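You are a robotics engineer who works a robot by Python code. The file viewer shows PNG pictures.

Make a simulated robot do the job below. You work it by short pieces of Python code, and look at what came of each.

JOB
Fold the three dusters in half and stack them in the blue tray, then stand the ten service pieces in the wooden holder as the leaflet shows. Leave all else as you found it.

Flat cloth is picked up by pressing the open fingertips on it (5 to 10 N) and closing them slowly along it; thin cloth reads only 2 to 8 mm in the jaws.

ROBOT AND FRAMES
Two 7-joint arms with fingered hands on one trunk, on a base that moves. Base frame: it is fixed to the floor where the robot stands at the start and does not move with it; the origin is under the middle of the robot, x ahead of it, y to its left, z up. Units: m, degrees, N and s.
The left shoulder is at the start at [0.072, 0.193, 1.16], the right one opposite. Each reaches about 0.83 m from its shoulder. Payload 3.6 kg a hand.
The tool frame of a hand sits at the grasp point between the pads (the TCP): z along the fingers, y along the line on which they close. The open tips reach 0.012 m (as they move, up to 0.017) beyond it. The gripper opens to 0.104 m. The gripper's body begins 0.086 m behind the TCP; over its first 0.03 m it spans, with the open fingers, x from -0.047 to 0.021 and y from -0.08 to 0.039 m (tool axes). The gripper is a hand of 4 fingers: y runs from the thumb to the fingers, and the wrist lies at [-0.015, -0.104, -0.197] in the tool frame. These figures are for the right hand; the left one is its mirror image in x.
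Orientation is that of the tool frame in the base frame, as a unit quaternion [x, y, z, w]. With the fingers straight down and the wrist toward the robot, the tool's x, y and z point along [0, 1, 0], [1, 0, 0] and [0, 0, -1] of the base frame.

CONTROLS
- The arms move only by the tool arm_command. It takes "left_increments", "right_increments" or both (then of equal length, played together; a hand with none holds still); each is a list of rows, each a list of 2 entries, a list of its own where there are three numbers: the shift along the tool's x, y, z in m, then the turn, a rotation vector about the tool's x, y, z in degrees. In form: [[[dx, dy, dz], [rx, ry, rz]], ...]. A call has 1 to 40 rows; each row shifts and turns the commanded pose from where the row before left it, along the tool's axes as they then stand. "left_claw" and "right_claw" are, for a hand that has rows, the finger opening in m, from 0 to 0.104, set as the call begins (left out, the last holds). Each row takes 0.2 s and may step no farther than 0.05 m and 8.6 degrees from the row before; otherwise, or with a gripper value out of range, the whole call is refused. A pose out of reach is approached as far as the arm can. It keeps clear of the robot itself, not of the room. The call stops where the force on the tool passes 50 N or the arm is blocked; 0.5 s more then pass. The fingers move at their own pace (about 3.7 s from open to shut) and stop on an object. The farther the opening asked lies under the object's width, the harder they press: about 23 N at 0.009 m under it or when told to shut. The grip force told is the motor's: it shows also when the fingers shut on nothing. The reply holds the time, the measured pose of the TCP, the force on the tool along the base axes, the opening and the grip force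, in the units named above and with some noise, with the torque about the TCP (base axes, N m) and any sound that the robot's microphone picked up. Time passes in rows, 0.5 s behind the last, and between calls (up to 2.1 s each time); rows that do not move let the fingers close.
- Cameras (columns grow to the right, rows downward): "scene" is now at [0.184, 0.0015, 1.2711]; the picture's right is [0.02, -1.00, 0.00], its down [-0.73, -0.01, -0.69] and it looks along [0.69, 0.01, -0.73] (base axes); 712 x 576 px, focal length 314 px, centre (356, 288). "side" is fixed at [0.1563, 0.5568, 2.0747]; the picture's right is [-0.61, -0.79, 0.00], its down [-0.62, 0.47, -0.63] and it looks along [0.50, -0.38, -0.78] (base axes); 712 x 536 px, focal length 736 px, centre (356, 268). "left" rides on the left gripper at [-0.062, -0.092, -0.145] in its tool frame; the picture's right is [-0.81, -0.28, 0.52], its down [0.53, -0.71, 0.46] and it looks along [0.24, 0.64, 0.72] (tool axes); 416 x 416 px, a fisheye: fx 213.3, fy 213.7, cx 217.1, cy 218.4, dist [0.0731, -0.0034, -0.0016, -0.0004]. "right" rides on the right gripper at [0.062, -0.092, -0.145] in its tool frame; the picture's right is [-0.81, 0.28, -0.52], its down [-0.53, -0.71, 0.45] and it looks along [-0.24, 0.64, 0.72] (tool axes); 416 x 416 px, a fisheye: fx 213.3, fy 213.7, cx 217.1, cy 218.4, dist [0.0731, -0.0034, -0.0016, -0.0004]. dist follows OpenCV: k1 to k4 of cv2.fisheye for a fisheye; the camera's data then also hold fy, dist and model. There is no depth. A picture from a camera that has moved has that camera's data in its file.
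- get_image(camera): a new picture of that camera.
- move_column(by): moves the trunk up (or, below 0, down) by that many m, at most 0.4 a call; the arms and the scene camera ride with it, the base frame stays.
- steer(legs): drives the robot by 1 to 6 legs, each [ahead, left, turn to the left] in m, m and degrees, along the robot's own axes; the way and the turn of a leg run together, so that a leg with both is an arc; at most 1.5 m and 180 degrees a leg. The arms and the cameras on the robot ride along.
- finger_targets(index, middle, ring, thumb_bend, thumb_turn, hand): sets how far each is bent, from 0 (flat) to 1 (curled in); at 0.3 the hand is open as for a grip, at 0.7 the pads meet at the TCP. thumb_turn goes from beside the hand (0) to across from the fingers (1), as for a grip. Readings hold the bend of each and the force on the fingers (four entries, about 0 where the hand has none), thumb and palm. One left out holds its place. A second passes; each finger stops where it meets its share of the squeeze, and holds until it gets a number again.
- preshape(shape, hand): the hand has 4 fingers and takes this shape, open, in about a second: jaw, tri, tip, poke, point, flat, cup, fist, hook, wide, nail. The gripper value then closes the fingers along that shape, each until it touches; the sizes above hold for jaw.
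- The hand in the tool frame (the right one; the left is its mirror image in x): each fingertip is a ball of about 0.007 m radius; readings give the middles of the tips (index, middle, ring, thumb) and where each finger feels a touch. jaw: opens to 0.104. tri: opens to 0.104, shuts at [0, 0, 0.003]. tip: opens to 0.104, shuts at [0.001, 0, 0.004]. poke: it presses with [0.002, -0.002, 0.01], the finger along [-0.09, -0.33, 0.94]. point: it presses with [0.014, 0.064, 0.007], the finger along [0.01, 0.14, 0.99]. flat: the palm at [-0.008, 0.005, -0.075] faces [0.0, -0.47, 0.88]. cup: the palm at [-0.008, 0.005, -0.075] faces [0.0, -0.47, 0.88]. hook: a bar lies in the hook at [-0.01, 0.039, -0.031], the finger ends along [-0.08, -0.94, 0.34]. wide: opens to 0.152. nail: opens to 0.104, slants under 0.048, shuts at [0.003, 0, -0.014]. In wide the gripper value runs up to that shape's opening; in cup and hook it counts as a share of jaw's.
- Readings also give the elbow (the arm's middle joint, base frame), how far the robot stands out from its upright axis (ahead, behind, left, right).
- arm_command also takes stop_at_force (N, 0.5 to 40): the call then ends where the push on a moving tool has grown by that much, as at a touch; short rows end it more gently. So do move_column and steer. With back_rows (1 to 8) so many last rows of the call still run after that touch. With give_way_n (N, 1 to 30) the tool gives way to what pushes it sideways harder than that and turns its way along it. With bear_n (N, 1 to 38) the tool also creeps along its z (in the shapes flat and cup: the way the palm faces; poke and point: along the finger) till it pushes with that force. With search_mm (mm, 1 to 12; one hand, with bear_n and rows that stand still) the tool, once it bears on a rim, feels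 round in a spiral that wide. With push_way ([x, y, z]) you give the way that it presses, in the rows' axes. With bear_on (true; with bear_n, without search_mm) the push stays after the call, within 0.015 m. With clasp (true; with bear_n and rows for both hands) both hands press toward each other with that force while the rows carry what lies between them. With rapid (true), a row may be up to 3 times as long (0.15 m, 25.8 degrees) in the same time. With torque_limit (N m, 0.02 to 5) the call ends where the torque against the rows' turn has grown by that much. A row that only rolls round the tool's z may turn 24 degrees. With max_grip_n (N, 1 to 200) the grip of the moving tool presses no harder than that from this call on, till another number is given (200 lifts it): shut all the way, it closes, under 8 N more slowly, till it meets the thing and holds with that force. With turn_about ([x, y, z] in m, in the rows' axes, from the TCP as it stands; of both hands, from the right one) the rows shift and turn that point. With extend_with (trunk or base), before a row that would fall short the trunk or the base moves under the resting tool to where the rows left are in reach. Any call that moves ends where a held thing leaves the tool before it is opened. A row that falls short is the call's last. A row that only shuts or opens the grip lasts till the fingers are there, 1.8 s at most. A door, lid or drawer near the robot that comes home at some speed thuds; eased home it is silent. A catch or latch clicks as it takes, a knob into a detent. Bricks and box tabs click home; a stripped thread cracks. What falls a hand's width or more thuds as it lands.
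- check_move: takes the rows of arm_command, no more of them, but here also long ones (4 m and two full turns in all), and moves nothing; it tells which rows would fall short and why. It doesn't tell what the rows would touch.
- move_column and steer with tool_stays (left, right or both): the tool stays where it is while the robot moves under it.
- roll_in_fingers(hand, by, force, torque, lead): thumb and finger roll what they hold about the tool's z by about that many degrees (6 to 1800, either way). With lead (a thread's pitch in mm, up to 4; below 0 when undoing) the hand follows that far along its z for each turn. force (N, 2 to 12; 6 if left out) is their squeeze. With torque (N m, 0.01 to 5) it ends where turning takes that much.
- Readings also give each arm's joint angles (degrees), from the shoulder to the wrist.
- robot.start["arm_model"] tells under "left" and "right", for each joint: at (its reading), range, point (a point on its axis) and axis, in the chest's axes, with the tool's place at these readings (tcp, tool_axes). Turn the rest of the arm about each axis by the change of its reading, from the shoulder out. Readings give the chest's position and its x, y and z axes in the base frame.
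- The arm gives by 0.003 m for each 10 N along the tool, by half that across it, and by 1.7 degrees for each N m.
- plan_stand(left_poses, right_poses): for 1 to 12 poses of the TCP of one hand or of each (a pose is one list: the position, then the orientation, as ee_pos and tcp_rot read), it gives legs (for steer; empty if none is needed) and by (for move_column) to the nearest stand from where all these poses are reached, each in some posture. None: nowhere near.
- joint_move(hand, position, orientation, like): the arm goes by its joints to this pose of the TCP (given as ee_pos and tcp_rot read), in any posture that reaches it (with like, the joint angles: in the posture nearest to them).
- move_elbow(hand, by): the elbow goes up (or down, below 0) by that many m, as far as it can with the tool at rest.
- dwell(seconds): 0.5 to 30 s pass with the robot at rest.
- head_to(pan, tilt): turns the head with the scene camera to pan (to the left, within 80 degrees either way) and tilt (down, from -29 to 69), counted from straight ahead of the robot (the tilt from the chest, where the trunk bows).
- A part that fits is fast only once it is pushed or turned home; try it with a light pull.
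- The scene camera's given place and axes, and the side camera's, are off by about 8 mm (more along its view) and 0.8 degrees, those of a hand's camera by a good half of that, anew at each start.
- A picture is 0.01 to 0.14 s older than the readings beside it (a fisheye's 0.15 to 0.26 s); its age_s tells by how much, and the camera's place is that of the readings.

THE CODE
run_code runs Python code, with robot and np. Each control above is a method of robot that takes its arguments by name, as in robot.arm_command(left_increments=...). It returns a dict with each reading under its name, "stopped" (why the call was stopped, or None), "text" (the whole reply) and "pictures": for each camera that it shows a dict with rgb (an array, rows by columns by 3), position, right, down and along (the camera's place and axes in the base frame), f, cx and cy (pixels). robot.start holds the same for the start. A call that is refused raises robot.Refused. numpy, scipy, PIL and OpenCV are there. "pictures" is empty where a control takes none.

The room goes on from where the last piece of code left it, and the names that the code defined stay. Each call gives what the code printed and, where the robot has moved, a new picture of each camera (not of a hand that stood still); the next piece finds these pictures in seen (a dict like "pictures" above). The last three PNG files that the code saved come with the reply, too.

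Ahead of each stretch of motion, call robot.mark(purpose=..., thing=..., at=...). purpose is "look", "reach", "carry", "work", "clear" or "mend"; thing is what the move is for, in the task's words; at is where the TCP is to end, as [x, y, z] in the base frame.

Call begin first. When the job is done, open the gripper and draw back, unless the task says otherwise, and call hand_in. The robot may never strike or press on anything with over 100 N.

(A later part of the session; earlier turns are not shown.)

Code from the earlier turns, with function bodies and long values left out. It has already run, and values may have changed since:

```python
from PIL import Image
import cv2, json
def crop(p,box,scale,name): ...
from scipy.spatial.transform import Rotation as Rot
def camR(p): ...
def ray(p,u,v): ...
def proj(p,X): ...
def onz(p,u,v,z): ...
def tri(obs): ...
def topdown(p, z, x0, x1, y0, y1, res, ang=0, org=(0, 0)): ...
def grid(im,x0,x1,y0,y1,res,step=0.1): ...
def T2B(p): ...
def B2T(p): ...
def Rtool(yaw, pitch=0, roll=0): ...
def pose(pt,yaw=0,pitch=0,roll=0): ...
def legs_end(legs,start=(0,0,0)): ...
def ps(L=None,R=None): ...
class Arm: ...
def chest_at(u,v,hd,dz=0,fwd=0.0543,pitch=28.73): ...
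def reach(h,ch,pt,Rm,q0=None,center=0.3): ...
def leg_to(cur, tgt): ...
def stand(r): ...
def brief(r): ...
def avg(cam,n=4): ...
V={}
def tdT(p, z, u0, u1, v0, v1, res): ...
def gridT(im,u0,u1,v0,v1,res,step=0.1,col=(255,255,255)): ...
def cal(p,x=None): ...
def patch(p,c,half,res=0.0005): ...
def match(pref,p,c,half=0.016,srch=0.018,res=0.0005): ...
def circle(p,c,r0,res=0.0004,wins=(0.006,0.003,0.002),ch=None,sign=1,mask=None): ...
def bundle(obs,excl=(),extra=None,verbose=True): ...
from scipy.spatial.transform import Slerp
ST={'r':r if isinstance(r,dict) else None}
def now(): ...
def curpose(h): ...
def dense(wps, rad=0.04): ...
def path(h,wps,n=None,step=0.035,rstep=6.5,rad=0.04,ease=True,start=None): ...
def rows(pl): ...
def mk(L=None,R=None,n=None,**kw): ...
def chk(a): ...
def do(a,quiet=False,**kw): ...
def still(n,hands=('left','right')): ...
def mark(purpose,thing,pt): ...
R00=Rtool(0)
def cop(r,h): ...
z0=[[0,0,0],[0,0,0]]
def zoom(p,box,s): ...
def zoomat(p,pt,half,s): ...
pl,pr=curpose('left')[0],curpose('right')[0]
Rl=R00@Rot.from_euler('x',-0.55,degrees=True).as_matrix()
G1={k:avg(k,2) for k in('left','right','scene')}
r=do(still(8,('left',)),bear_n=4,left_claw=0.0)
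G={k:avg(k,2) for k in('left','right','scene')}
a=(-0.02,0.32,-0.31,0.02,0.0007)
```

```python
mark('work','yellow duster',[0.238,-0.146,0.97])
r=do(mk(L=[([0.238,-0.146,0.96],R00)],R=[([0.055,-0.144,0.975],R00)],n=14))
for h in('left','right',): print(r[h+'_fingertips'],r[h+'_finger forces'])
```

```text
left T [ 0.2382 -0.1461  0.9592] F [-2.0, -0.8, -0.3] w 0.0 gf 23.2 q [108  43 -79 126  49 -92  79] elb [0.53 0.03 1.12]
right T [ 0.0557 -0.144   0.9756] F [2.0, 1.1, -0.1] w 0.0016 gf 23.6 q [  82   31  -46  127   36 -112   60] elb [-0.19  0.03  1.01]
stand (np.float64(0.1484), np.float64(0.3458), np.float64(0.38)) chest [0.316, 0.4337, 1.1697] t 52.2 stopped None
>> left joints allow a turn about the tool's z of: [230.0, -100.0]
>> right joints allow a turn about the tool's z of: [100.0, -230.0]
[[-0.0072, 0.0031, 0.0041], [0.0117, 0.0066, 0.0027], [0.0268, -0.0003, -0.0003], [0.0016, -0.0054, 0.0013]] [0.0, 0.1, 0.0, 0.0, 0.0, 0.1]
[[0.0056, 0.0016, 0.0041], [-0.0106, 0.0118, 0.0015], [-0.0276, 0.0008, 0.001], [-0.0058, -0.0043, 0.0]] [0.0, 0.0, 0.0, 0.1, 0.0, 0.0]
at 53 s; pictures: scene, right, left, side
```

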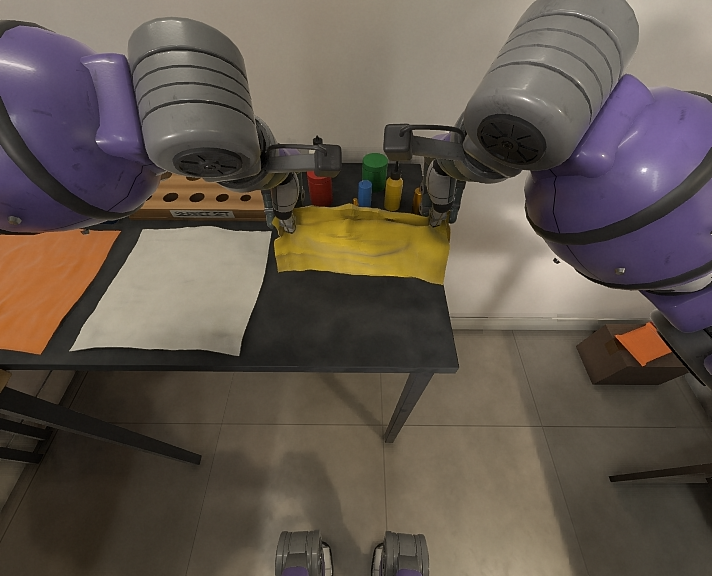

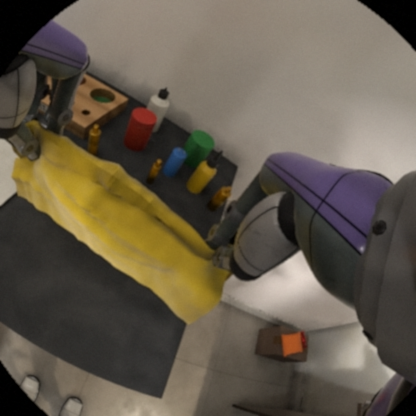

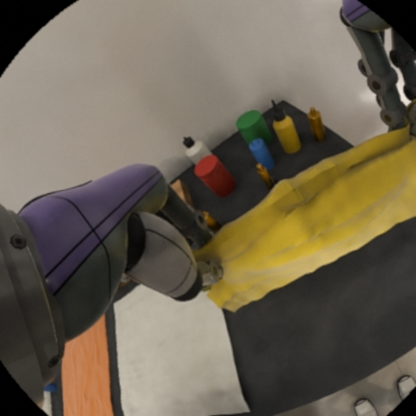

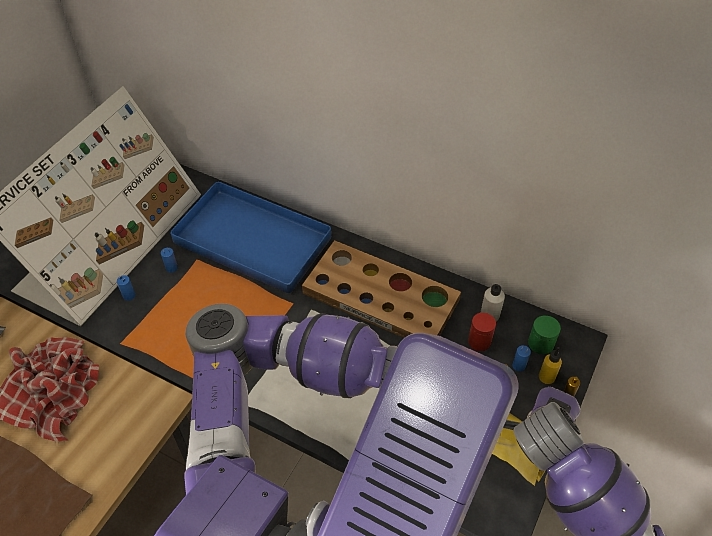

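```python
mark('carry','yellow duster',[0.87,-0.41,0.95])
r=robot.move_elbow(hand='right',by=0.12); ST['r']=r; brief(r)
r=do(mk(L=[([0.237,-0.146,0.99],R00)],R=[([0.0575,-0.144,1.002],R00)],n=3))
for st in [(0.37,0.16,28),(0.38,0.15,22)]:
    print('stand',st); ch=chest_at(*st)
    for h,u in (('left',0.87),('right',0.69)):
      q=r[h+'_joint angles']
      for v,z,pit in ((-0.3,1.0,0),(-0.425,0.95,10),(-0.425,0.92,15),(-0.33,0.84,20)):
        q,e,ea,el=reach(h,ch,[u,v,z],Rtool(1.2,pit),q0=q,center=0.05)
        print('  ',h,u,v,z,np.round(q),round(e,4),round(ea,1),el.round(2))
```

```text
left T [ 0.2389 -0.1461  0.9586] F [-2.4, -0.8, -0.1] w 0.0 gf 22.6 q [108  43 -79 126  49 -91  79] elb [0.53 0.03 1.12]
right T [ 0.056  -0.1442  0.9754] F [2.1, 1.0, -0.1] w 0.0016 gf 22.5 q [112  44 -79 127  52 -92  80] elb [-0.24  0.02  1.13]
stand (np.float64(0.1484), np.float64(0.3458), np.float64(0.38)) chest [0.3161, 0.4334, 1.169] t 54.2 stopped None
left T [ 0.2376 -0.146   0.9899] F [-0.9, -0.4, -0.1] w 0.0 gf 22.6 q [111  42 -76 126  54 -94  78] elb [0.53 0.02 1.13]
right T [ 0.0574 -0.1437  1.0021] F [0.6, 0.4, 0.0] w 0.0016 gf 23.0 q [114  43 -76 126  57 -94  79] elb [-0.24  0.02  1.15]
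stand (np.float64(0.1485), np.float64(0.3458), np.float64(0.38)) chest [0.3162, 0.4336, 1.1691] t 55.5 stopped None
>> left joints allow a turn about the tool's z of: [230.0, -130.0]
>> right joints allow a turn about the tool's z of: [130.0, -230.0]
stand (0.37, 0.16, 28)
   left 0.87 -0.3 1.0 [111.  49. -72.  81.  80. -65.   5.] 0.0 0.0 [0.87 0.09 1.14]
   left 0.87 -0.425 0.95 [107.  28. -69.  51.  79. -48.  -9.] 0.0 0.0 [ 0.82 -0.01  1.11]
   left 0.87 -0.425 0.92 [101.  31. -68.  55.  77. -40.  -8.] 0.0 0.0 [0.82 0.01 1.09]
   left 0.87 -0.33 0.84 [ 85.  49. -69.  80.  66. -24.   4.] 0.0 0.0 [0.86 0.12 1.04]
   right 0.69 -0.3 1.0 [126.   3. -93.  84.  62. -99. 105.] 0.0 0.0 [ 0.39 -0.26  1.2 ]
   right 0.69 -0.425 0.95 [120.   4. -99.  68.  47. -85.  96.] 0.0 0.0 [ 0.39 -0.27  1.16]
   right 0.69 -0.425 0.92 [ 116.    4. -100.   70.   39.  -86.  101.] 0.0 0.0 [ 0.39 -0.27  1.14]
   right 0.69 -0.33 0.84 [ 105.   -2. -105.   79.   27.  -97.  116.] 0.0 0.0 [ 0.41 -0.24  1.08]
stand (0.38, 0.15, 22)
   left 0.87 -0.3 1.0 [110.  61. -71.  91.  80. -65.   9.] 0.0 0.0 [0.89 0.09 1.14]
   left 0.87 -0.425 0.95 [105.  42. -71.  66.  76. -48.   1.] 0.0 0.0 [ 0.85 -0.    1.11]
   left 0.87 -0.425 0.92 [ 99.  44. -70.  69.  73. -39.   3.] 0.0 0.0 [0.86 0.02 1.09]
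   left 0.87 -0.33 0.84 [ 81.  61. -69.  89.  57. -21.  18.] 0.0 0.0 [0.88 0.12 1.06]
   right 0.69 -0.3 1.0 [126.  -4. -92.  82.  62. -99. 104.] 0.0 0.0 [ 0.39 -0.25  1.2 ]
   right 0.69 -0.425 0.95 [120.  -3. -99.  65.  47. -84.  95.] 0.0 0.0 [ 0.39 -0.26  1.16]
   right 0.69 -0.425 0.92 [ 115.   -3. -100.   67.   38.  -85.   99.] 0.0 0.0 [ 0.39 -0.26  1.13]
   right 0.69 -0.33 0.84 [ 103.   -8. -105.   77.   24.  -97.  113.] 0.0 0.0 [ 0.4  -0.23  1.07]
at 56 s; pictures: scene, right, left, side
```

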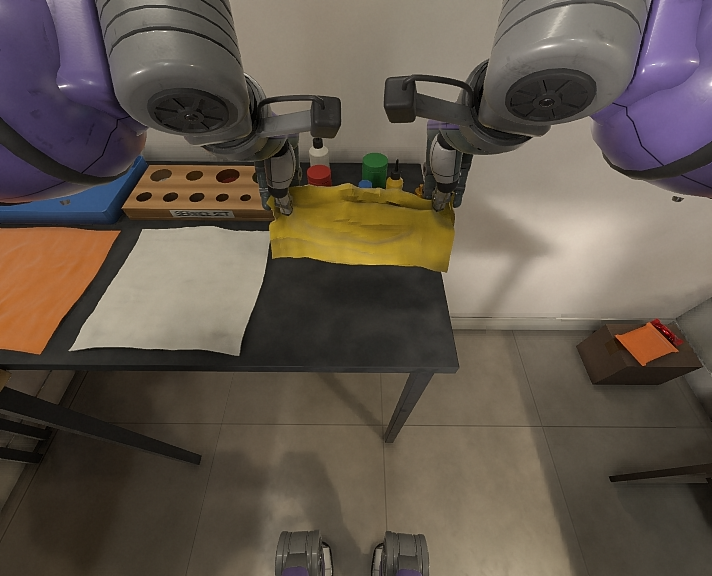

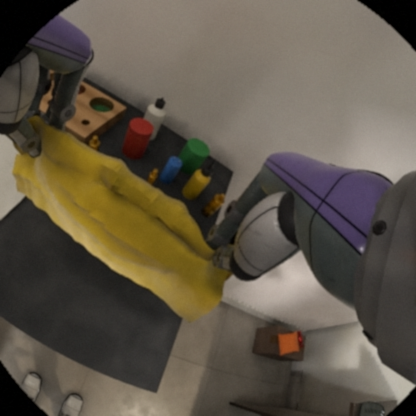

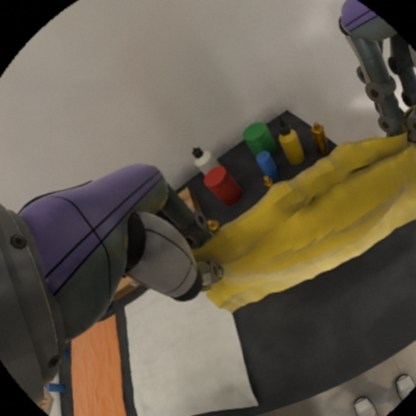

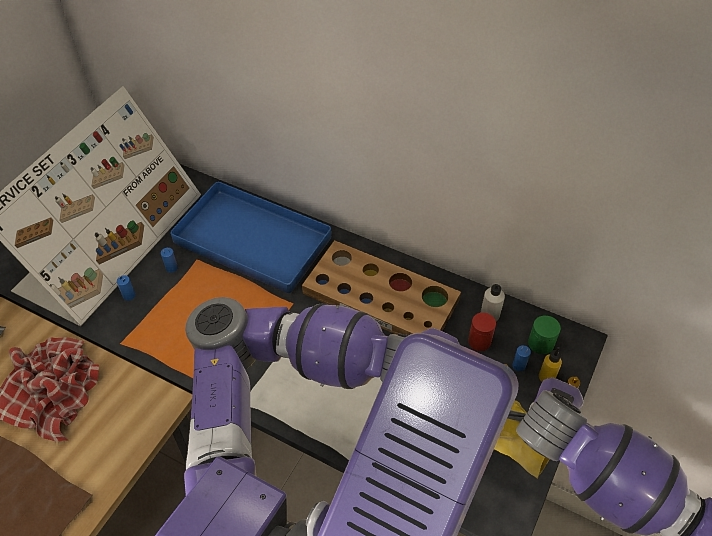

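```python
lg,_=leg_to(stand(now()),(0.37,0.17,26)); print(lg)
r=robot.steer(legs=[lg]); ST['r']=r; brief(r); print(r['stands out'])
```

```text
[0.224, 0.177, 25.6]
left T [ 0.6608 -0.235   0.99  ] F [-0.9, -0.6, -0.4] w 0.0 gf 22.2 q [111  42 -76 126  54 -94  78] elb [0.85 0.04 1.13]
right T [ 0.4979 -0.311   1.0019] F [0.7, 0.6, 0.2] w 0.0016 gf 23.1 q [114  43 -76 126  57 -94  79] elb [ 0.16 -0.29  1.15]
stand (np.float64(0.3678), np.float64(0.1637), np.float64(26.06)) chest [0.6084, 0.3739, 1.1691] t 58.9 stopped None
[0.54, 0.26, 0.45, 0.45]
at 59 s; pictures: scene, right, left, side
```

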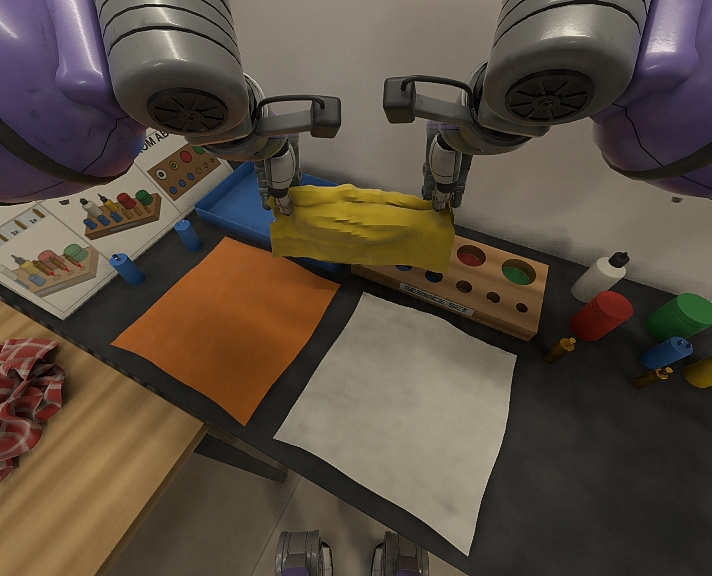

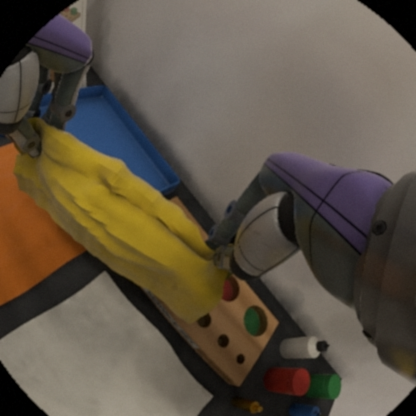

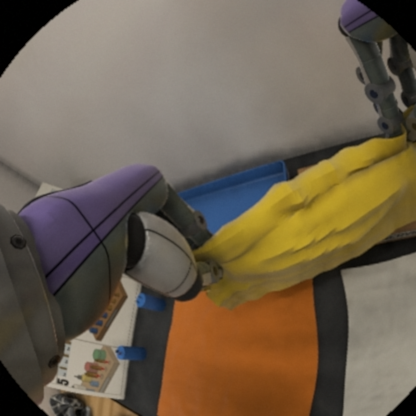

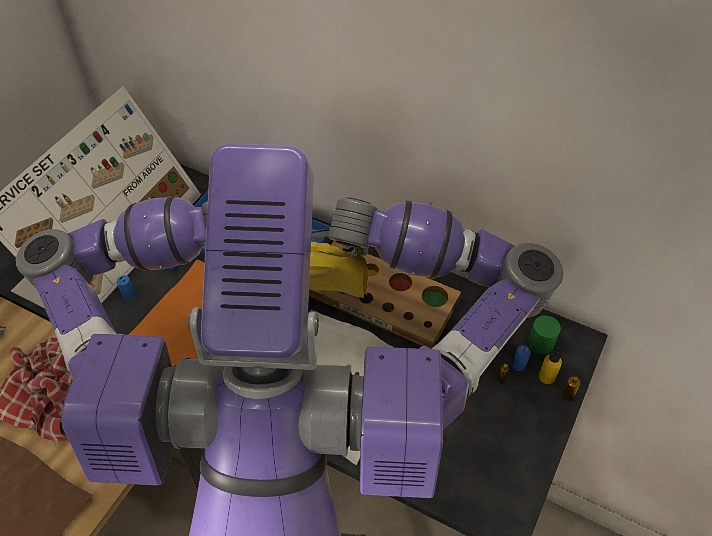

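```python
for k in('scene','left','right','side'): V['s3_'+k]=avg(k)
C=lambda k: cal(V[k])
for nm,ob in (('L',[(C('s3_scene'),272,258),(C('s3_left'),228,310),(C('s3_right'),17,193)]),('R',[(C('s3_scene'),447,272),(C('s3_right'),190,322)])):
    X,e=tri(ob); h='left' if nm=='L' else 'right'; p,R=curpose(h); print(nm,B2T(X),e,R.T@(X-T2B(p)))
def barstate():
    (pl,Rl),(pr,Rr)=curpose('left'),curpose('right'); d=pl-pr
    return (pl+pr)/2,np.degrees(np.arctan2(d[1],d[0])),np.hypot(d[0],d[1]),d[2]
def bar(wps,n=None,step=0.03,rad=0.04,ease=True):
    # wps: (centre, yaw, spacing, dz(left-right), pitch)
    c0,y0,s0,dz0=barstate(); Rl0=curpose('left')[1]; Rr0=curpose('right')[1]
    pts,par=dense([c0]+[w[0] for w in wps],rad); I=np.arange(len(wps)+1)
    yaw=np.interp(par,I,[y0]+[w[1] for w in wps]); sp=np.interp(par,I,[s0]+[w[2] for w in wps]); dz=np.interp(par,I,[dz0]+[w[3] for w in wps])
    d=np.stack([sp*np.cos(np.radians(yaw)),sp*np.sin(np.radians(yaw)),dz],1)/2
    SL={'left':Slerp(I,Rot.from_matrix([Rl0]+[Rtool(w[1],w[4]) for w in wps])),'right':Slerp(I,Rot.from_matrix([Rr0]+[Rtool(w[1],w[4]) for w in wps]))}
    PP={'left':pts+d,'right':pts-d}; par=np.clip(par,0,I[-1]); rr=SL['left'](par)
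    c=np.maximum.reduce([np.linalg.norm(np.diff(PP[h],axis=0),axis=1)/step for h in PP]+[np.degrees((rr[1:]*rr[:-1].inv()).magnitude())/5])+1e-9
    cum=np.r_[0,np.cumsum(c)]; n=n or int(np.ceil(cum[-1]))+(2 if ease else 0); w=np.ones(n)
    if ease and n>=4: w[0]=0.4; w[-1]=0.3; w[1]=0.85; w[-2]=0.7
    s=np.r_[0,np.cumsum(w)/w.sum()*cum[-1]]; out={}
    for h in PP:
        pl=[(np.array([np.interp(x,cum,PP[h][:,k]) for k in range(3)]),SL[h](float(np.clip(np.interp(x,cum,par),0,I[-1]))).as_matrix()) for x in s]
        out[h+'_increments']=rows(pl)
    return out
print(barstate())
a=bar([([0.76,-0.38,0.99],4,0.178,-0.014,8),([0.78,-0.425,0.955],1.2,0.178,-0.016,12),([0.78,-0.42,0.915],1.2,0.178,-0.016,14),([0.78,-0.335,0.845],1.2,0.178,0,22)])
print(len(a['left_increments'])); c=chk(a)
```

```text
L [ 0.6877 -0.2038  0.9016] [array([-0.7,  0.1]), array([2.5, 0.5]), array([ 0.1, -2.2])] [ 0.0377 -0.0165  0.0885]
R [ 0.4496 -0.2849  0.9171] [array([ 0.3, -0.1]), array([-0.4, -0.1])] [-0.0326 -0.0439  0.085 ]
(array([ 0.5793, -0.273 ,  0.996 ]), np.float64(25.017301358413405), np.float64(0.17980239153025748), np.float64(-0.011900000000000022))
17
check: every row is in reach
left fingertips at the last pose, as now bent (base frame): [[1.222, 0.144, 0.843], [1.24, 0.149, 0.845], [1.251, 0.162, 0.845], [1.226, 0.156, 0.843]]
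right fingertips at the last pose, as now bent (base frame): [[1.071, 0.077, 0.842], [1.059, 0.062, 0.847], [1.04, 0.063, 0.845], [1.058, 0.076, 0.844]]
at 60 s; pictures: scene, side
```

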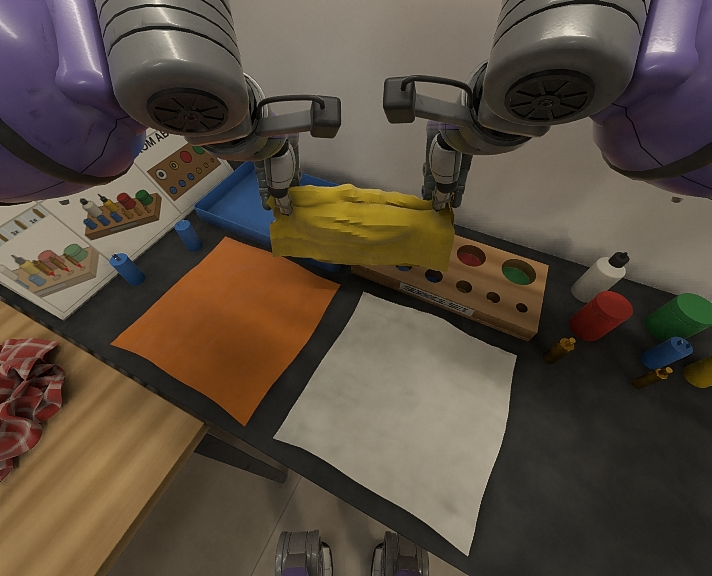

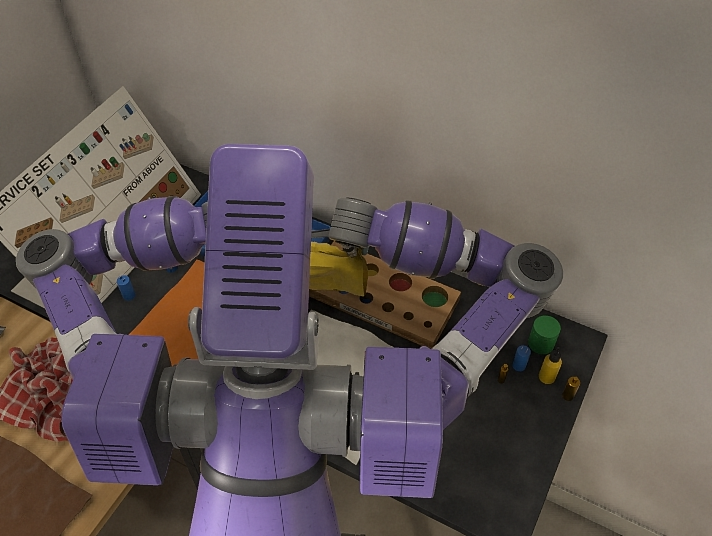

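```python
a=bar([([0.75,-0.36,0.985],5,0.178,-0.010,18),([0.779,-0.412,0.94],1.2,0.178,-0.008,28)])
c=chk(a)
if 'every row is in reach' in c['text']:
    mark('carry','yellow duster',[0.868,-0.41,0.936]); r=do(a)
```

```text
check: every row is in reach
left fingertips at the last pose, as now bent (base frame): [[1.252, 0.073, 0.934], [1.269, 0.078, 0.937], [1.281, 0.091, 0.936], [1.256, 0.084, 0.933]]
right fingertips at the last pose, as now bent (base frame): [[1.101, 0.005, 0.941], [1.089, -0.009, 0.947], [1.069, -0.008, 0.944], [1.088, 0.005, 0.943]]
left T [ 0.8671 -0.4102  0.9364] F [-0.4, 0.3, -0.3] w 0.0 gf 23.1 q [100  44 -76  71  73 -21   4] elb [0.85 0.06 1.09]
right T [ 0.6895 -0.4142  0.9439] F [-0.4, 0.3, 0.1] w 0.0016 gf 23.1 q [110   0 -95  73  19 -94 100] elb [ 0.39 -0.25  1.11]
stand (np.float64(0.3681), np.float64(0.1636), np.float64(26.07)) chest [0.6083, 0.3739, 1.169] t 63.8 stopped None
>> left joints allow a turn about the tool's z of: [0.0, 0.0]
>> right joints allow a turn about the tool's z of: [40.0, -90.0]
at 64 s; pictures: scene, right, left, side
```

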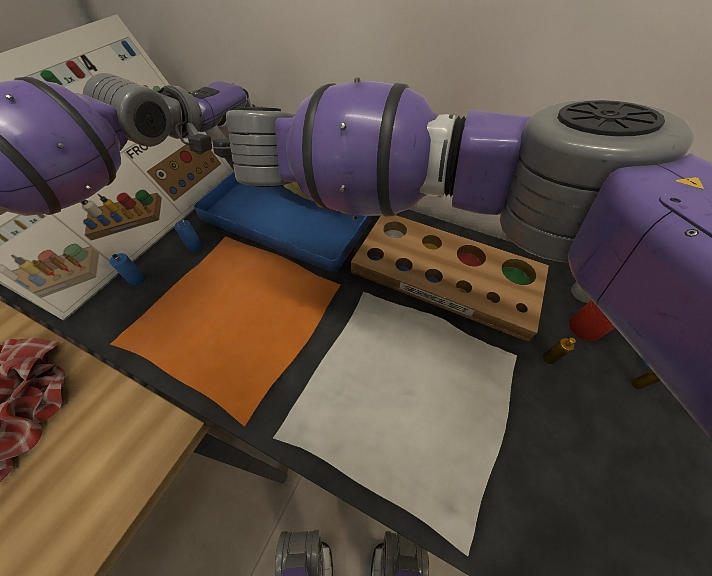

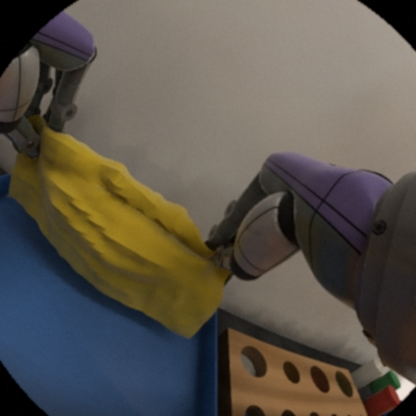

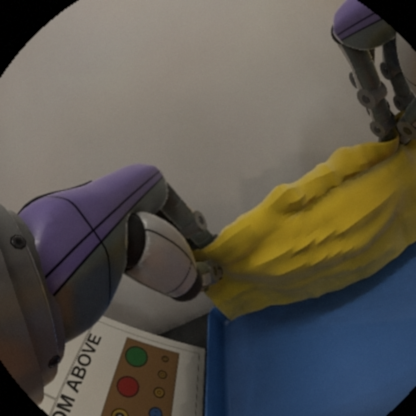

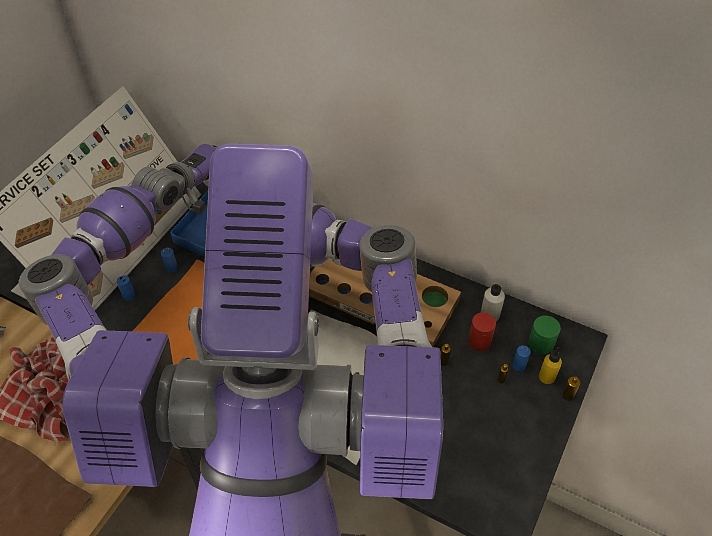

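```python
for k in('scene','left','right'): V['s4_'+k]=avg(k)
X,e=tri([(C('s4_left'),231,320),(C('s4_right'),9,196)]); print(B2T(X),e)
p,R=curpose('right')
for z in (0.84,0.85,0.86):
    X=B2T(onz(C('s4_right'),190,338,z)); print(X,np.linalg.norm(X-p))
Image.fromarray(np.hstack([zoom(V['s4_left'],(150,100,416,400),2.5),zoom(V['s4_right'],(0,100,266,400),2.5)])).save('a.png')
crop(V['s4_left'],(30,310,230,416),5,'b.png')
```

```text
[ 0.9167 -0.44    0.8329] [array([-0.3, -0.9]), array([-0.6,  0.7])]
[ 0.6497 -0.4017  0.84  ] 0.11198340360359253
[ 0.6548 -0.3941  0.85  ] 0.10210029172774797
[ 0.66   -0.3866  0.86  ] 0.09315058437601303
at 64 s; pictures: a.png, b.png
```

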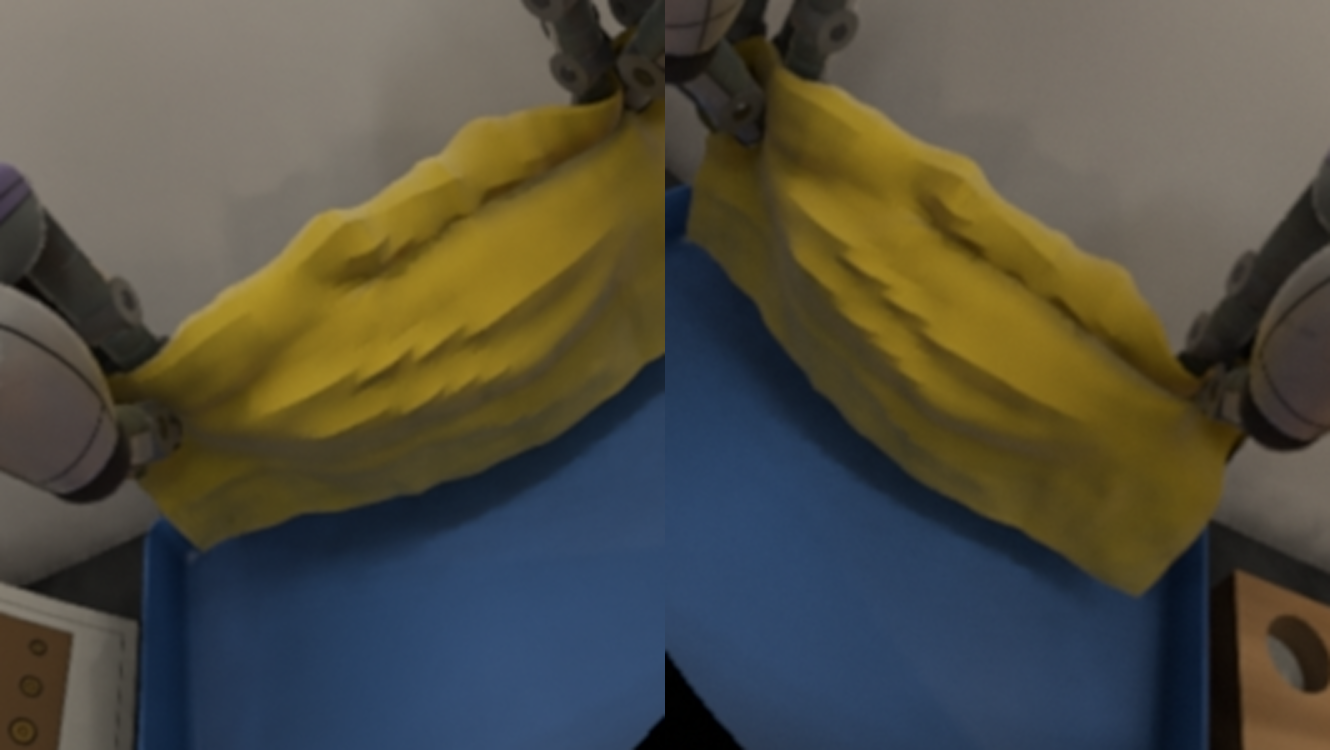

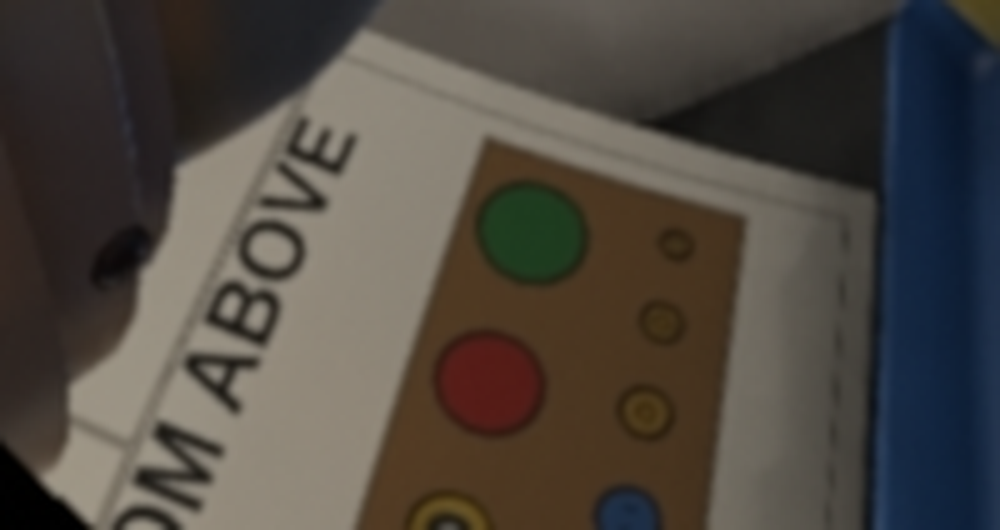

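```python
a=bar([([0.779,-0.405,0.918],1.2,0.178,-0.010,28),([0.779,-0.365,0.897],0.5,0.178,-0.010,27),([0.779,-0.338,0.868],-1,0.178,-0.005,25),([0.779,-0.330,0.843],-1.5,0.178,0,22)],step=0.012,rad=0.02)
c=chk(a)
if 'every row is in reach' in c['text']:
    mark('carry','yellow duster',[0.868,-0.332,0.843]); r=do(a)
    G={k:avg(k,2) for k in('left','right','scene')}
    a=(0.6,0.98,-0.48,-0.24,0.0007)
    Image.fromarray(np.hstack([gridT(tdT(cal(G[k]),0.828,*a),*a,0.05) for k in('left','right')])).save('b.png')
```

```text
check: every row is in reach
left fingertips at the last pose, as now bent (base frame): [[1.221, 0.145, 0.841], [1.239, 0.149, 0.843], [1.251, 0.162, 0.843], [1.227, 0.157, 0.84]]
right fingertips at the last pose, as now bent (base frame): [[1.067, 0.085, 0.84], [1.055, 0.07, 0.846], [1.035, 0.073, 0.842], [1.054, 0.085, 0.842]]
left T [ 0.8673 -0.3317  0.8438] F [-0.6, 0.0, 1.3] w 0.0 gf 23.3 q [ 92  52 -80  79  80 -17  -5] elb [0.86 0.12 1.07]
right T [ 0.691  -0.3275  0.8429] F [-0.3, 0.5, 0.3] w 0.0015 gf 22.5 q [  95   -5  -93   73   11 -101  106] elb [ 0.4  -0.21  1.03]
stand (np.float64(0.3681), np.float64(0.1636), np.float64(26.07)) chest [0.6081, 0.3739, 1.1693] t 67.3 stopped None
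>> left joints allow a turn about the tool's z of: [0.0, 0.0]
>> right joints allow a turn about the tool's z of: [40.0, -100.0]
at 67 s; pictures: scene, right, left, side, b.png
```

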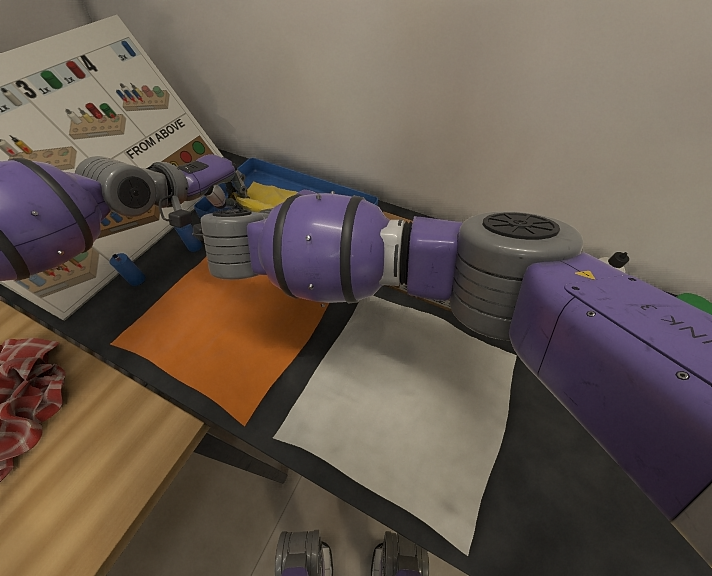

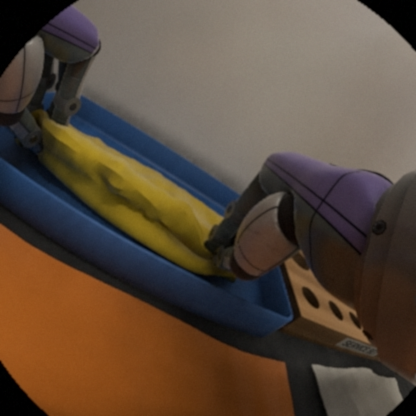

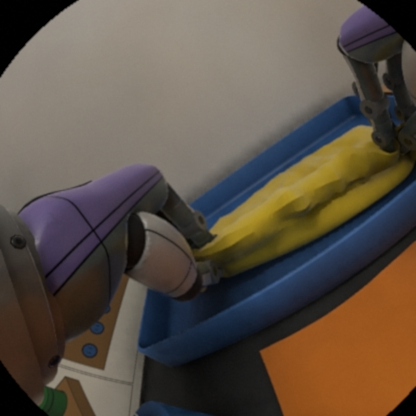

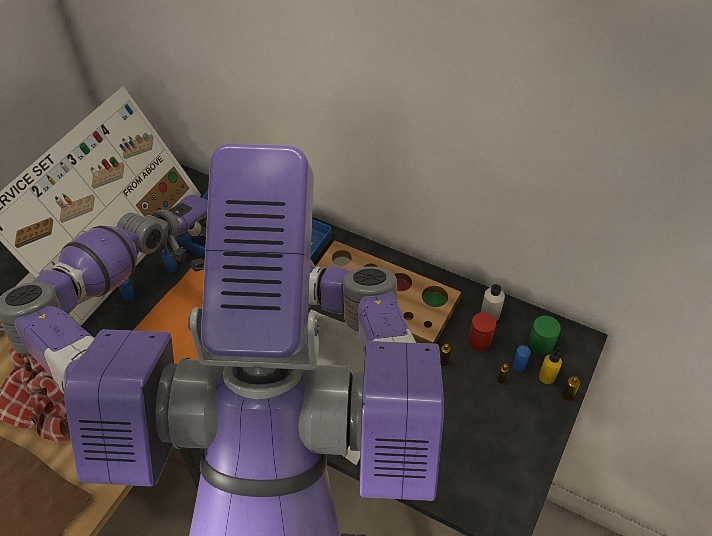

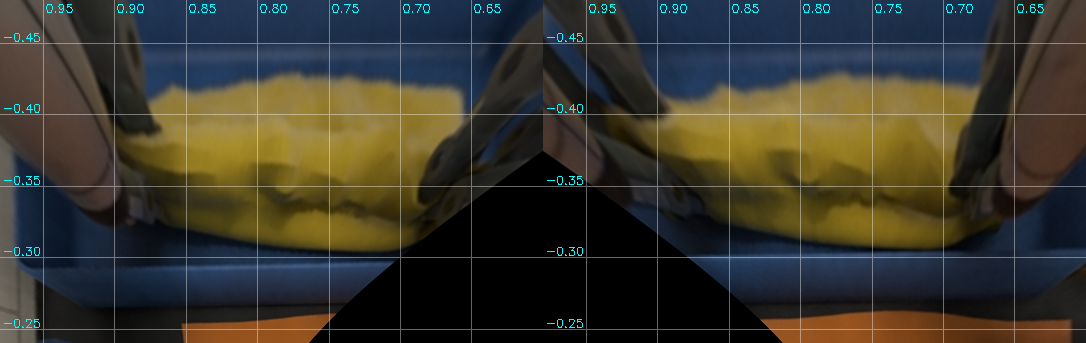

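```python
mark('clear','yellow duster',[0.83,-0.2,0.96])
a=bar([([0.779,-0.330,0.847],-1.5,0.178,0,22)],n=5,ease=False)
r=do(a,left_claw=0.03,right_claw=0.03,quiet=True); print(r['stopped'],r['left_wrist_force'],r['right_wrist_force'],r['left_grip_width'],r['right_grip_width'])
a=bar([([0.779,-0.322,0.885],-1,0.178,0,20),([0.775,-0.29,0.95],0,0.18,0,8)],step=0.02)
r=do(a)
G={k:avg(k,2) for k in('left','right','scene')}
a=(0.6,0.98,-0.48,-0.24,0.0007)
Image.fromarray(np.hstack([gridT(tdT(cal(G[k]),0.828,*a),*a,0.05) for k in('left','right')])).save('b.png')
```

```text
None [-0.4, -0.1, 0.4] [0.0, -0.4, 0.9] 0.03 0.0303
left T [ 0.8652 -0.2892  0.9504] F [-0.4, 0.1, 0.1] w 0.0294 gf 0.1 q [106  59 -77  91  78 -47   8] elb [0.88 0.13 1.12]
right T [ 0.6847 -0.2894  0.9503] F [-0.2, 0.0, 0.2] w 0.0304 gf 0.0 q [ 113   -1  -88   86   41 -107  106] elb [ 0.39 -0.24  1.13]
stand (np.float64(0.3681), np.float64(0.1636), np.float64(26.07)) chest [0.6084, 0.3738, 1.1685] t 70.7 stopped None
>> left joints allow a turn about the tool's z of: [80.0, -70.0]
>> right joints allow a turn about the tool's z of: [50.0, -170.0]
at 71 s; pictures: scene, right, left, side, b.png
```

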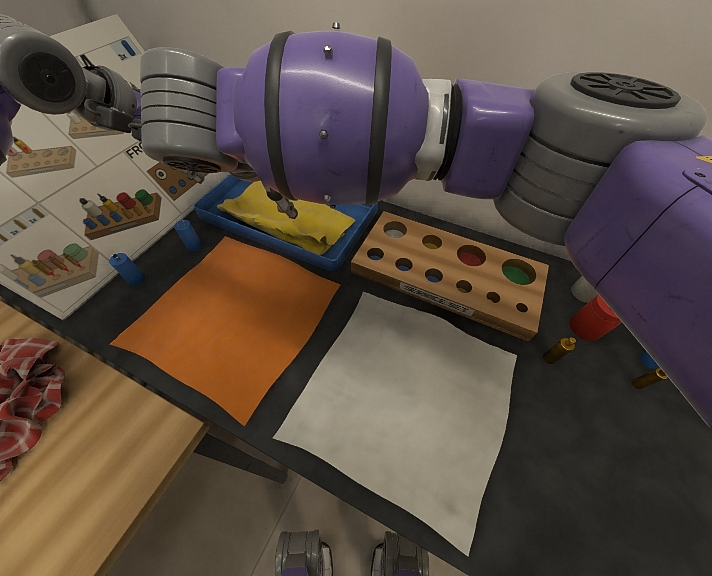

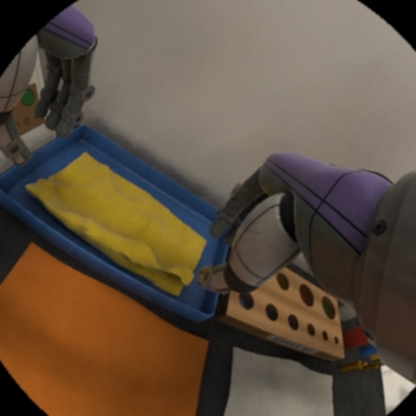

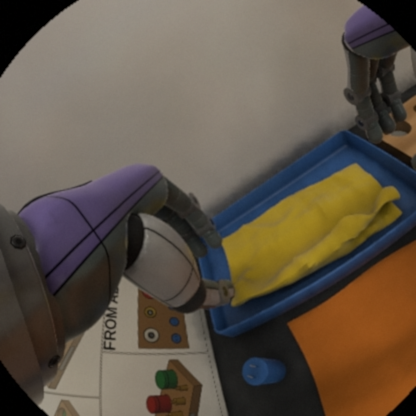

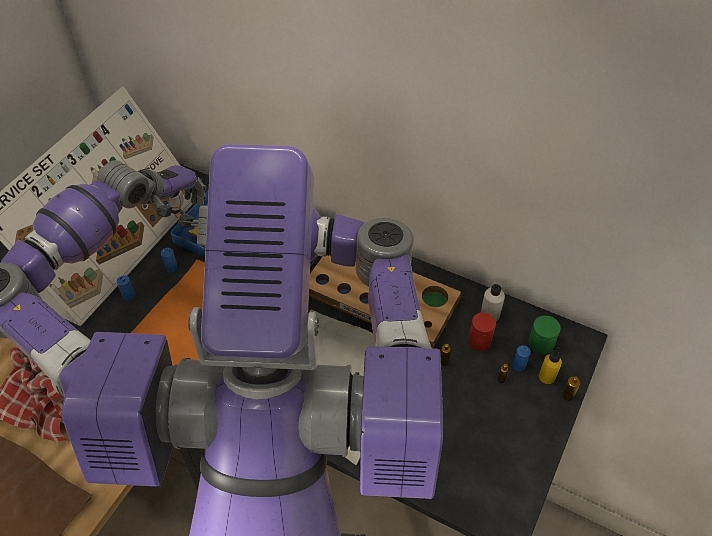

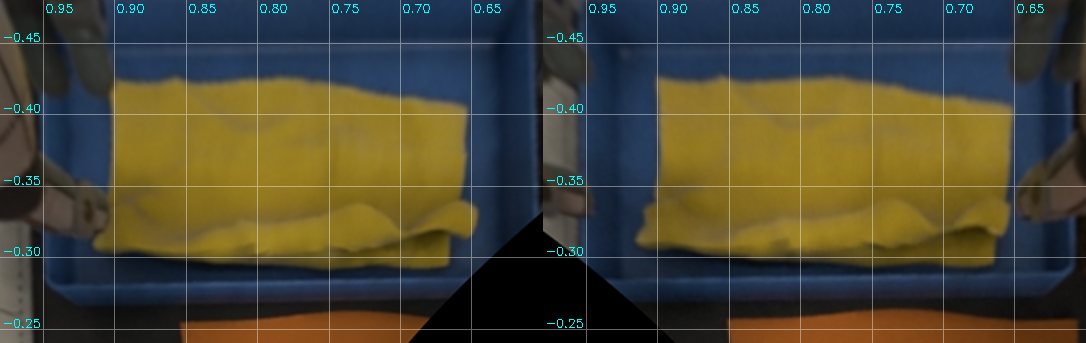

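```python
G={k:avg(k,6) for k in('left','right','scene')}
def enh(im,lo=0.5,hi=99.5):
    f=im.astype(np.float32); a,b=np.percentile(f,lo),np.percentile(f,hi); f=(f-a)/(b-a)*255
    f=f+0.8*(f-cv2.GaussianBlur(f,(0,0),6)); return np.clip(f,0,255).astype(np.uint8)
i1=enh(zoom(G['right'],(15,140,225,310),3.4)); i2=enh(zoom(G['left'],(206,150,416,320),3.4))
Image.fromarray(np.hstack([i2,i1])).save('a.png')
Image.fromarray(enh(zoom(G['scene'],(200,170,380,275),7))).save('b.png')
Image.fromarray(np.hstack([enh(zoom(G['left'],(330,155,416,250),7)),enh(zoom(G['right'],(130,215,216,310),7))])).save('c.png')
```

```text
at 71 s; pictures: a.png, b.png, c.png
```

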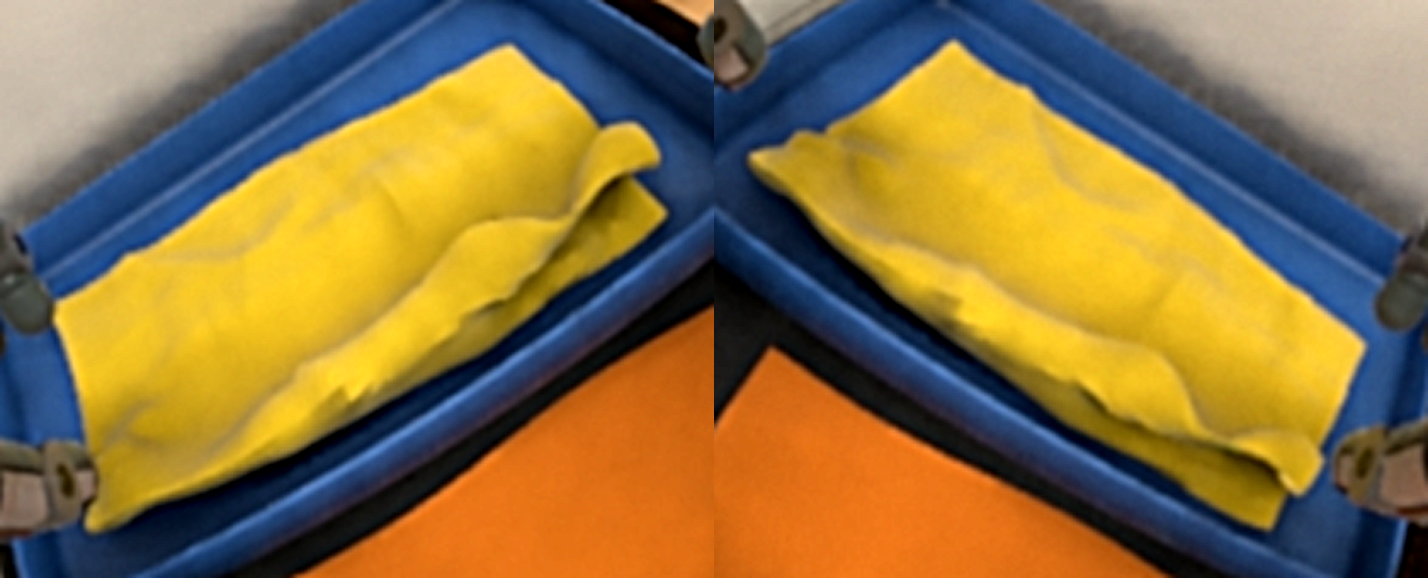

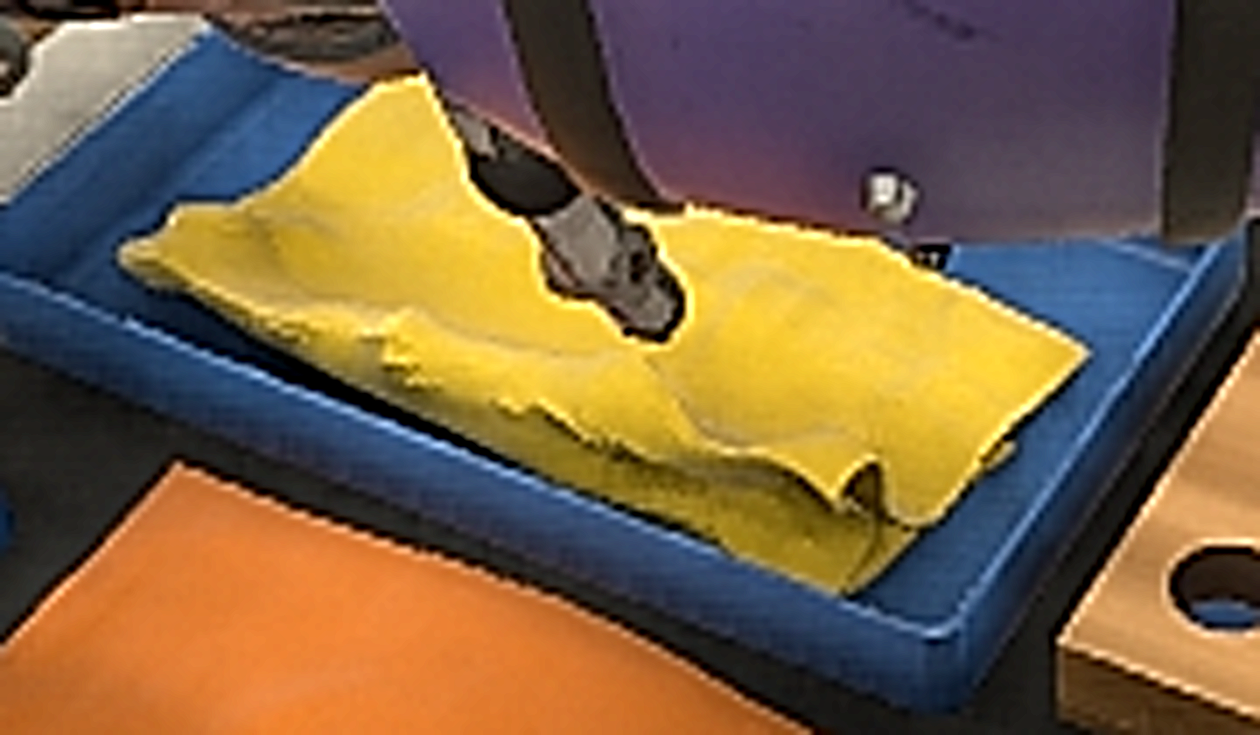

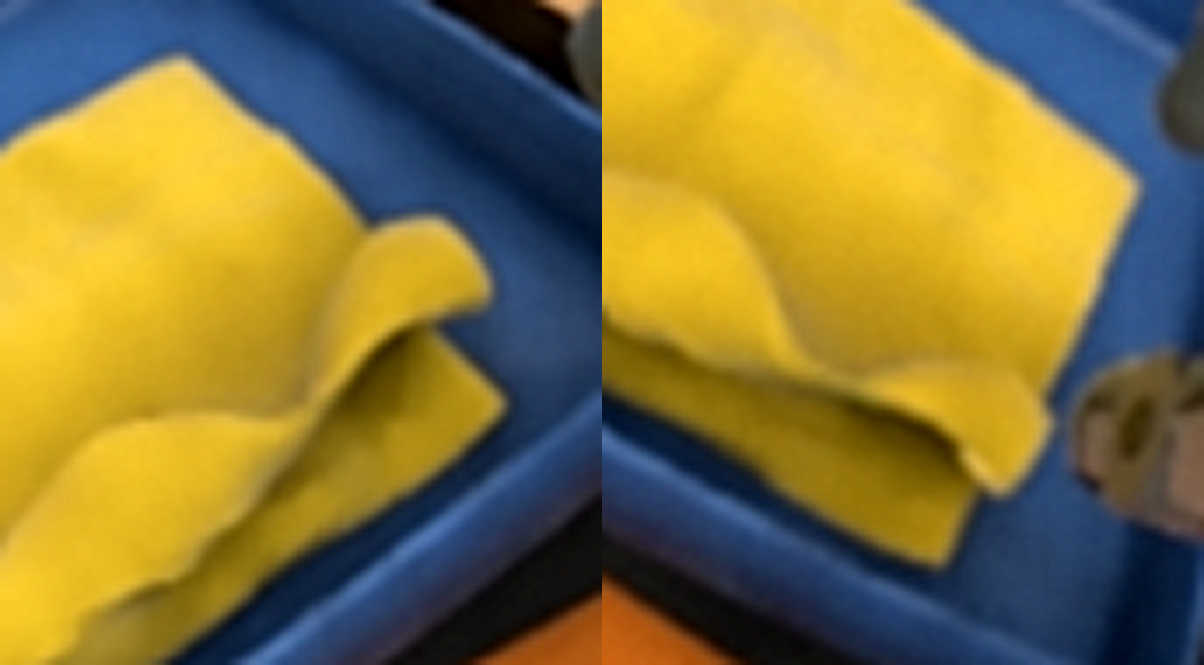

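```python
gl,gr,gs=[cal(G[k]) for k in('left','right','scene')]
def cz(box,s,x,y): return (box[0]+(x+0.5)/s-0.5,box[1]+(y+0.5)/s-0.5)
BL=(330,155);BR=(130,215);BS=(200,170)
F={'top far corner R':[(gl,*cz(BL,7,186,55)),(gr,*cz(BR,7,1140-602,185)),(gs,*cz(BS,7,1090,353))],
'lip corner':[(gl,*cz(BL,7,508,403)),(gr,*cz(BR,7,946-602,568))],
'ridge end top':[(gl,*cz(BL,7,445,218)),(gr,*cz(BR,7,1048-602,415)),(gs,*cz(BS,7,872,460))],
'ridge end hook':[(gl,*cz(BL,7,490,300)),(gr,*cz(BR,7,1003-602,495)),(gs,*cz(BS,7,840,508))],
'top far corner L':[(gl,*cz((206,150),3.4,55,300)),(gr,*cz((15,140),3.4,953-714,40))],
'fold end L':[(gl,*cz((206,150),3.4,90,530)),(gr,*cz((15,140),3.4,750-714,157)),(gs,*cz(BS,7,120,255))]}
for k,o in F.items():
    X,e=tri(o); print(k,B2T(X),e)
print('bit',B2T(onz(gs,*cz(BS,7,1013,445),0.826)),B2T(onz(gs,*cz(BS,7,985,468),0.826)))
Image.fromarray(zoom(avg('scene',8),(310,210,365,260),18)).save('a.png')
```

```text
top far corner R [ 0.6515 -0.4049  0.8272] [array([ 0.3, -0.1]), array([-0.5,  0.1]), array([ 0.2, -0.3])]
lip corner [ 0.6621 -0.2987  0.8212] [array([-0.2, -0.5]), array([-0.3,  0.5])]
ridge end top [ 0.666  -0.3142  0.8604] [array([-0.5, -0.3]), array([-0.5,  1.3]), array([ 0.2, -0.5])]
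ridge end hook [ 0.6677 -0.3002  0.8541] [array([ 0.1, -0.8]), array([-0.8,  0.3]), array([ 0.1, -0. ])]
top far corner L [ 0.8969 -0.42    0.8333] [array([0., 0.]), array([ 0., -0.])]
fold end L [ 0.9104 -0.3053  0.8343] [array([-0.1, -1.3]), array([-1.4,  0.6]), array([0.2, 0. ])]
bit [ 0.6541 -0.3635  0.826 ] [ 0.6567 -0.3524  0.826 ]
at 71 s; pictures: a.png
```

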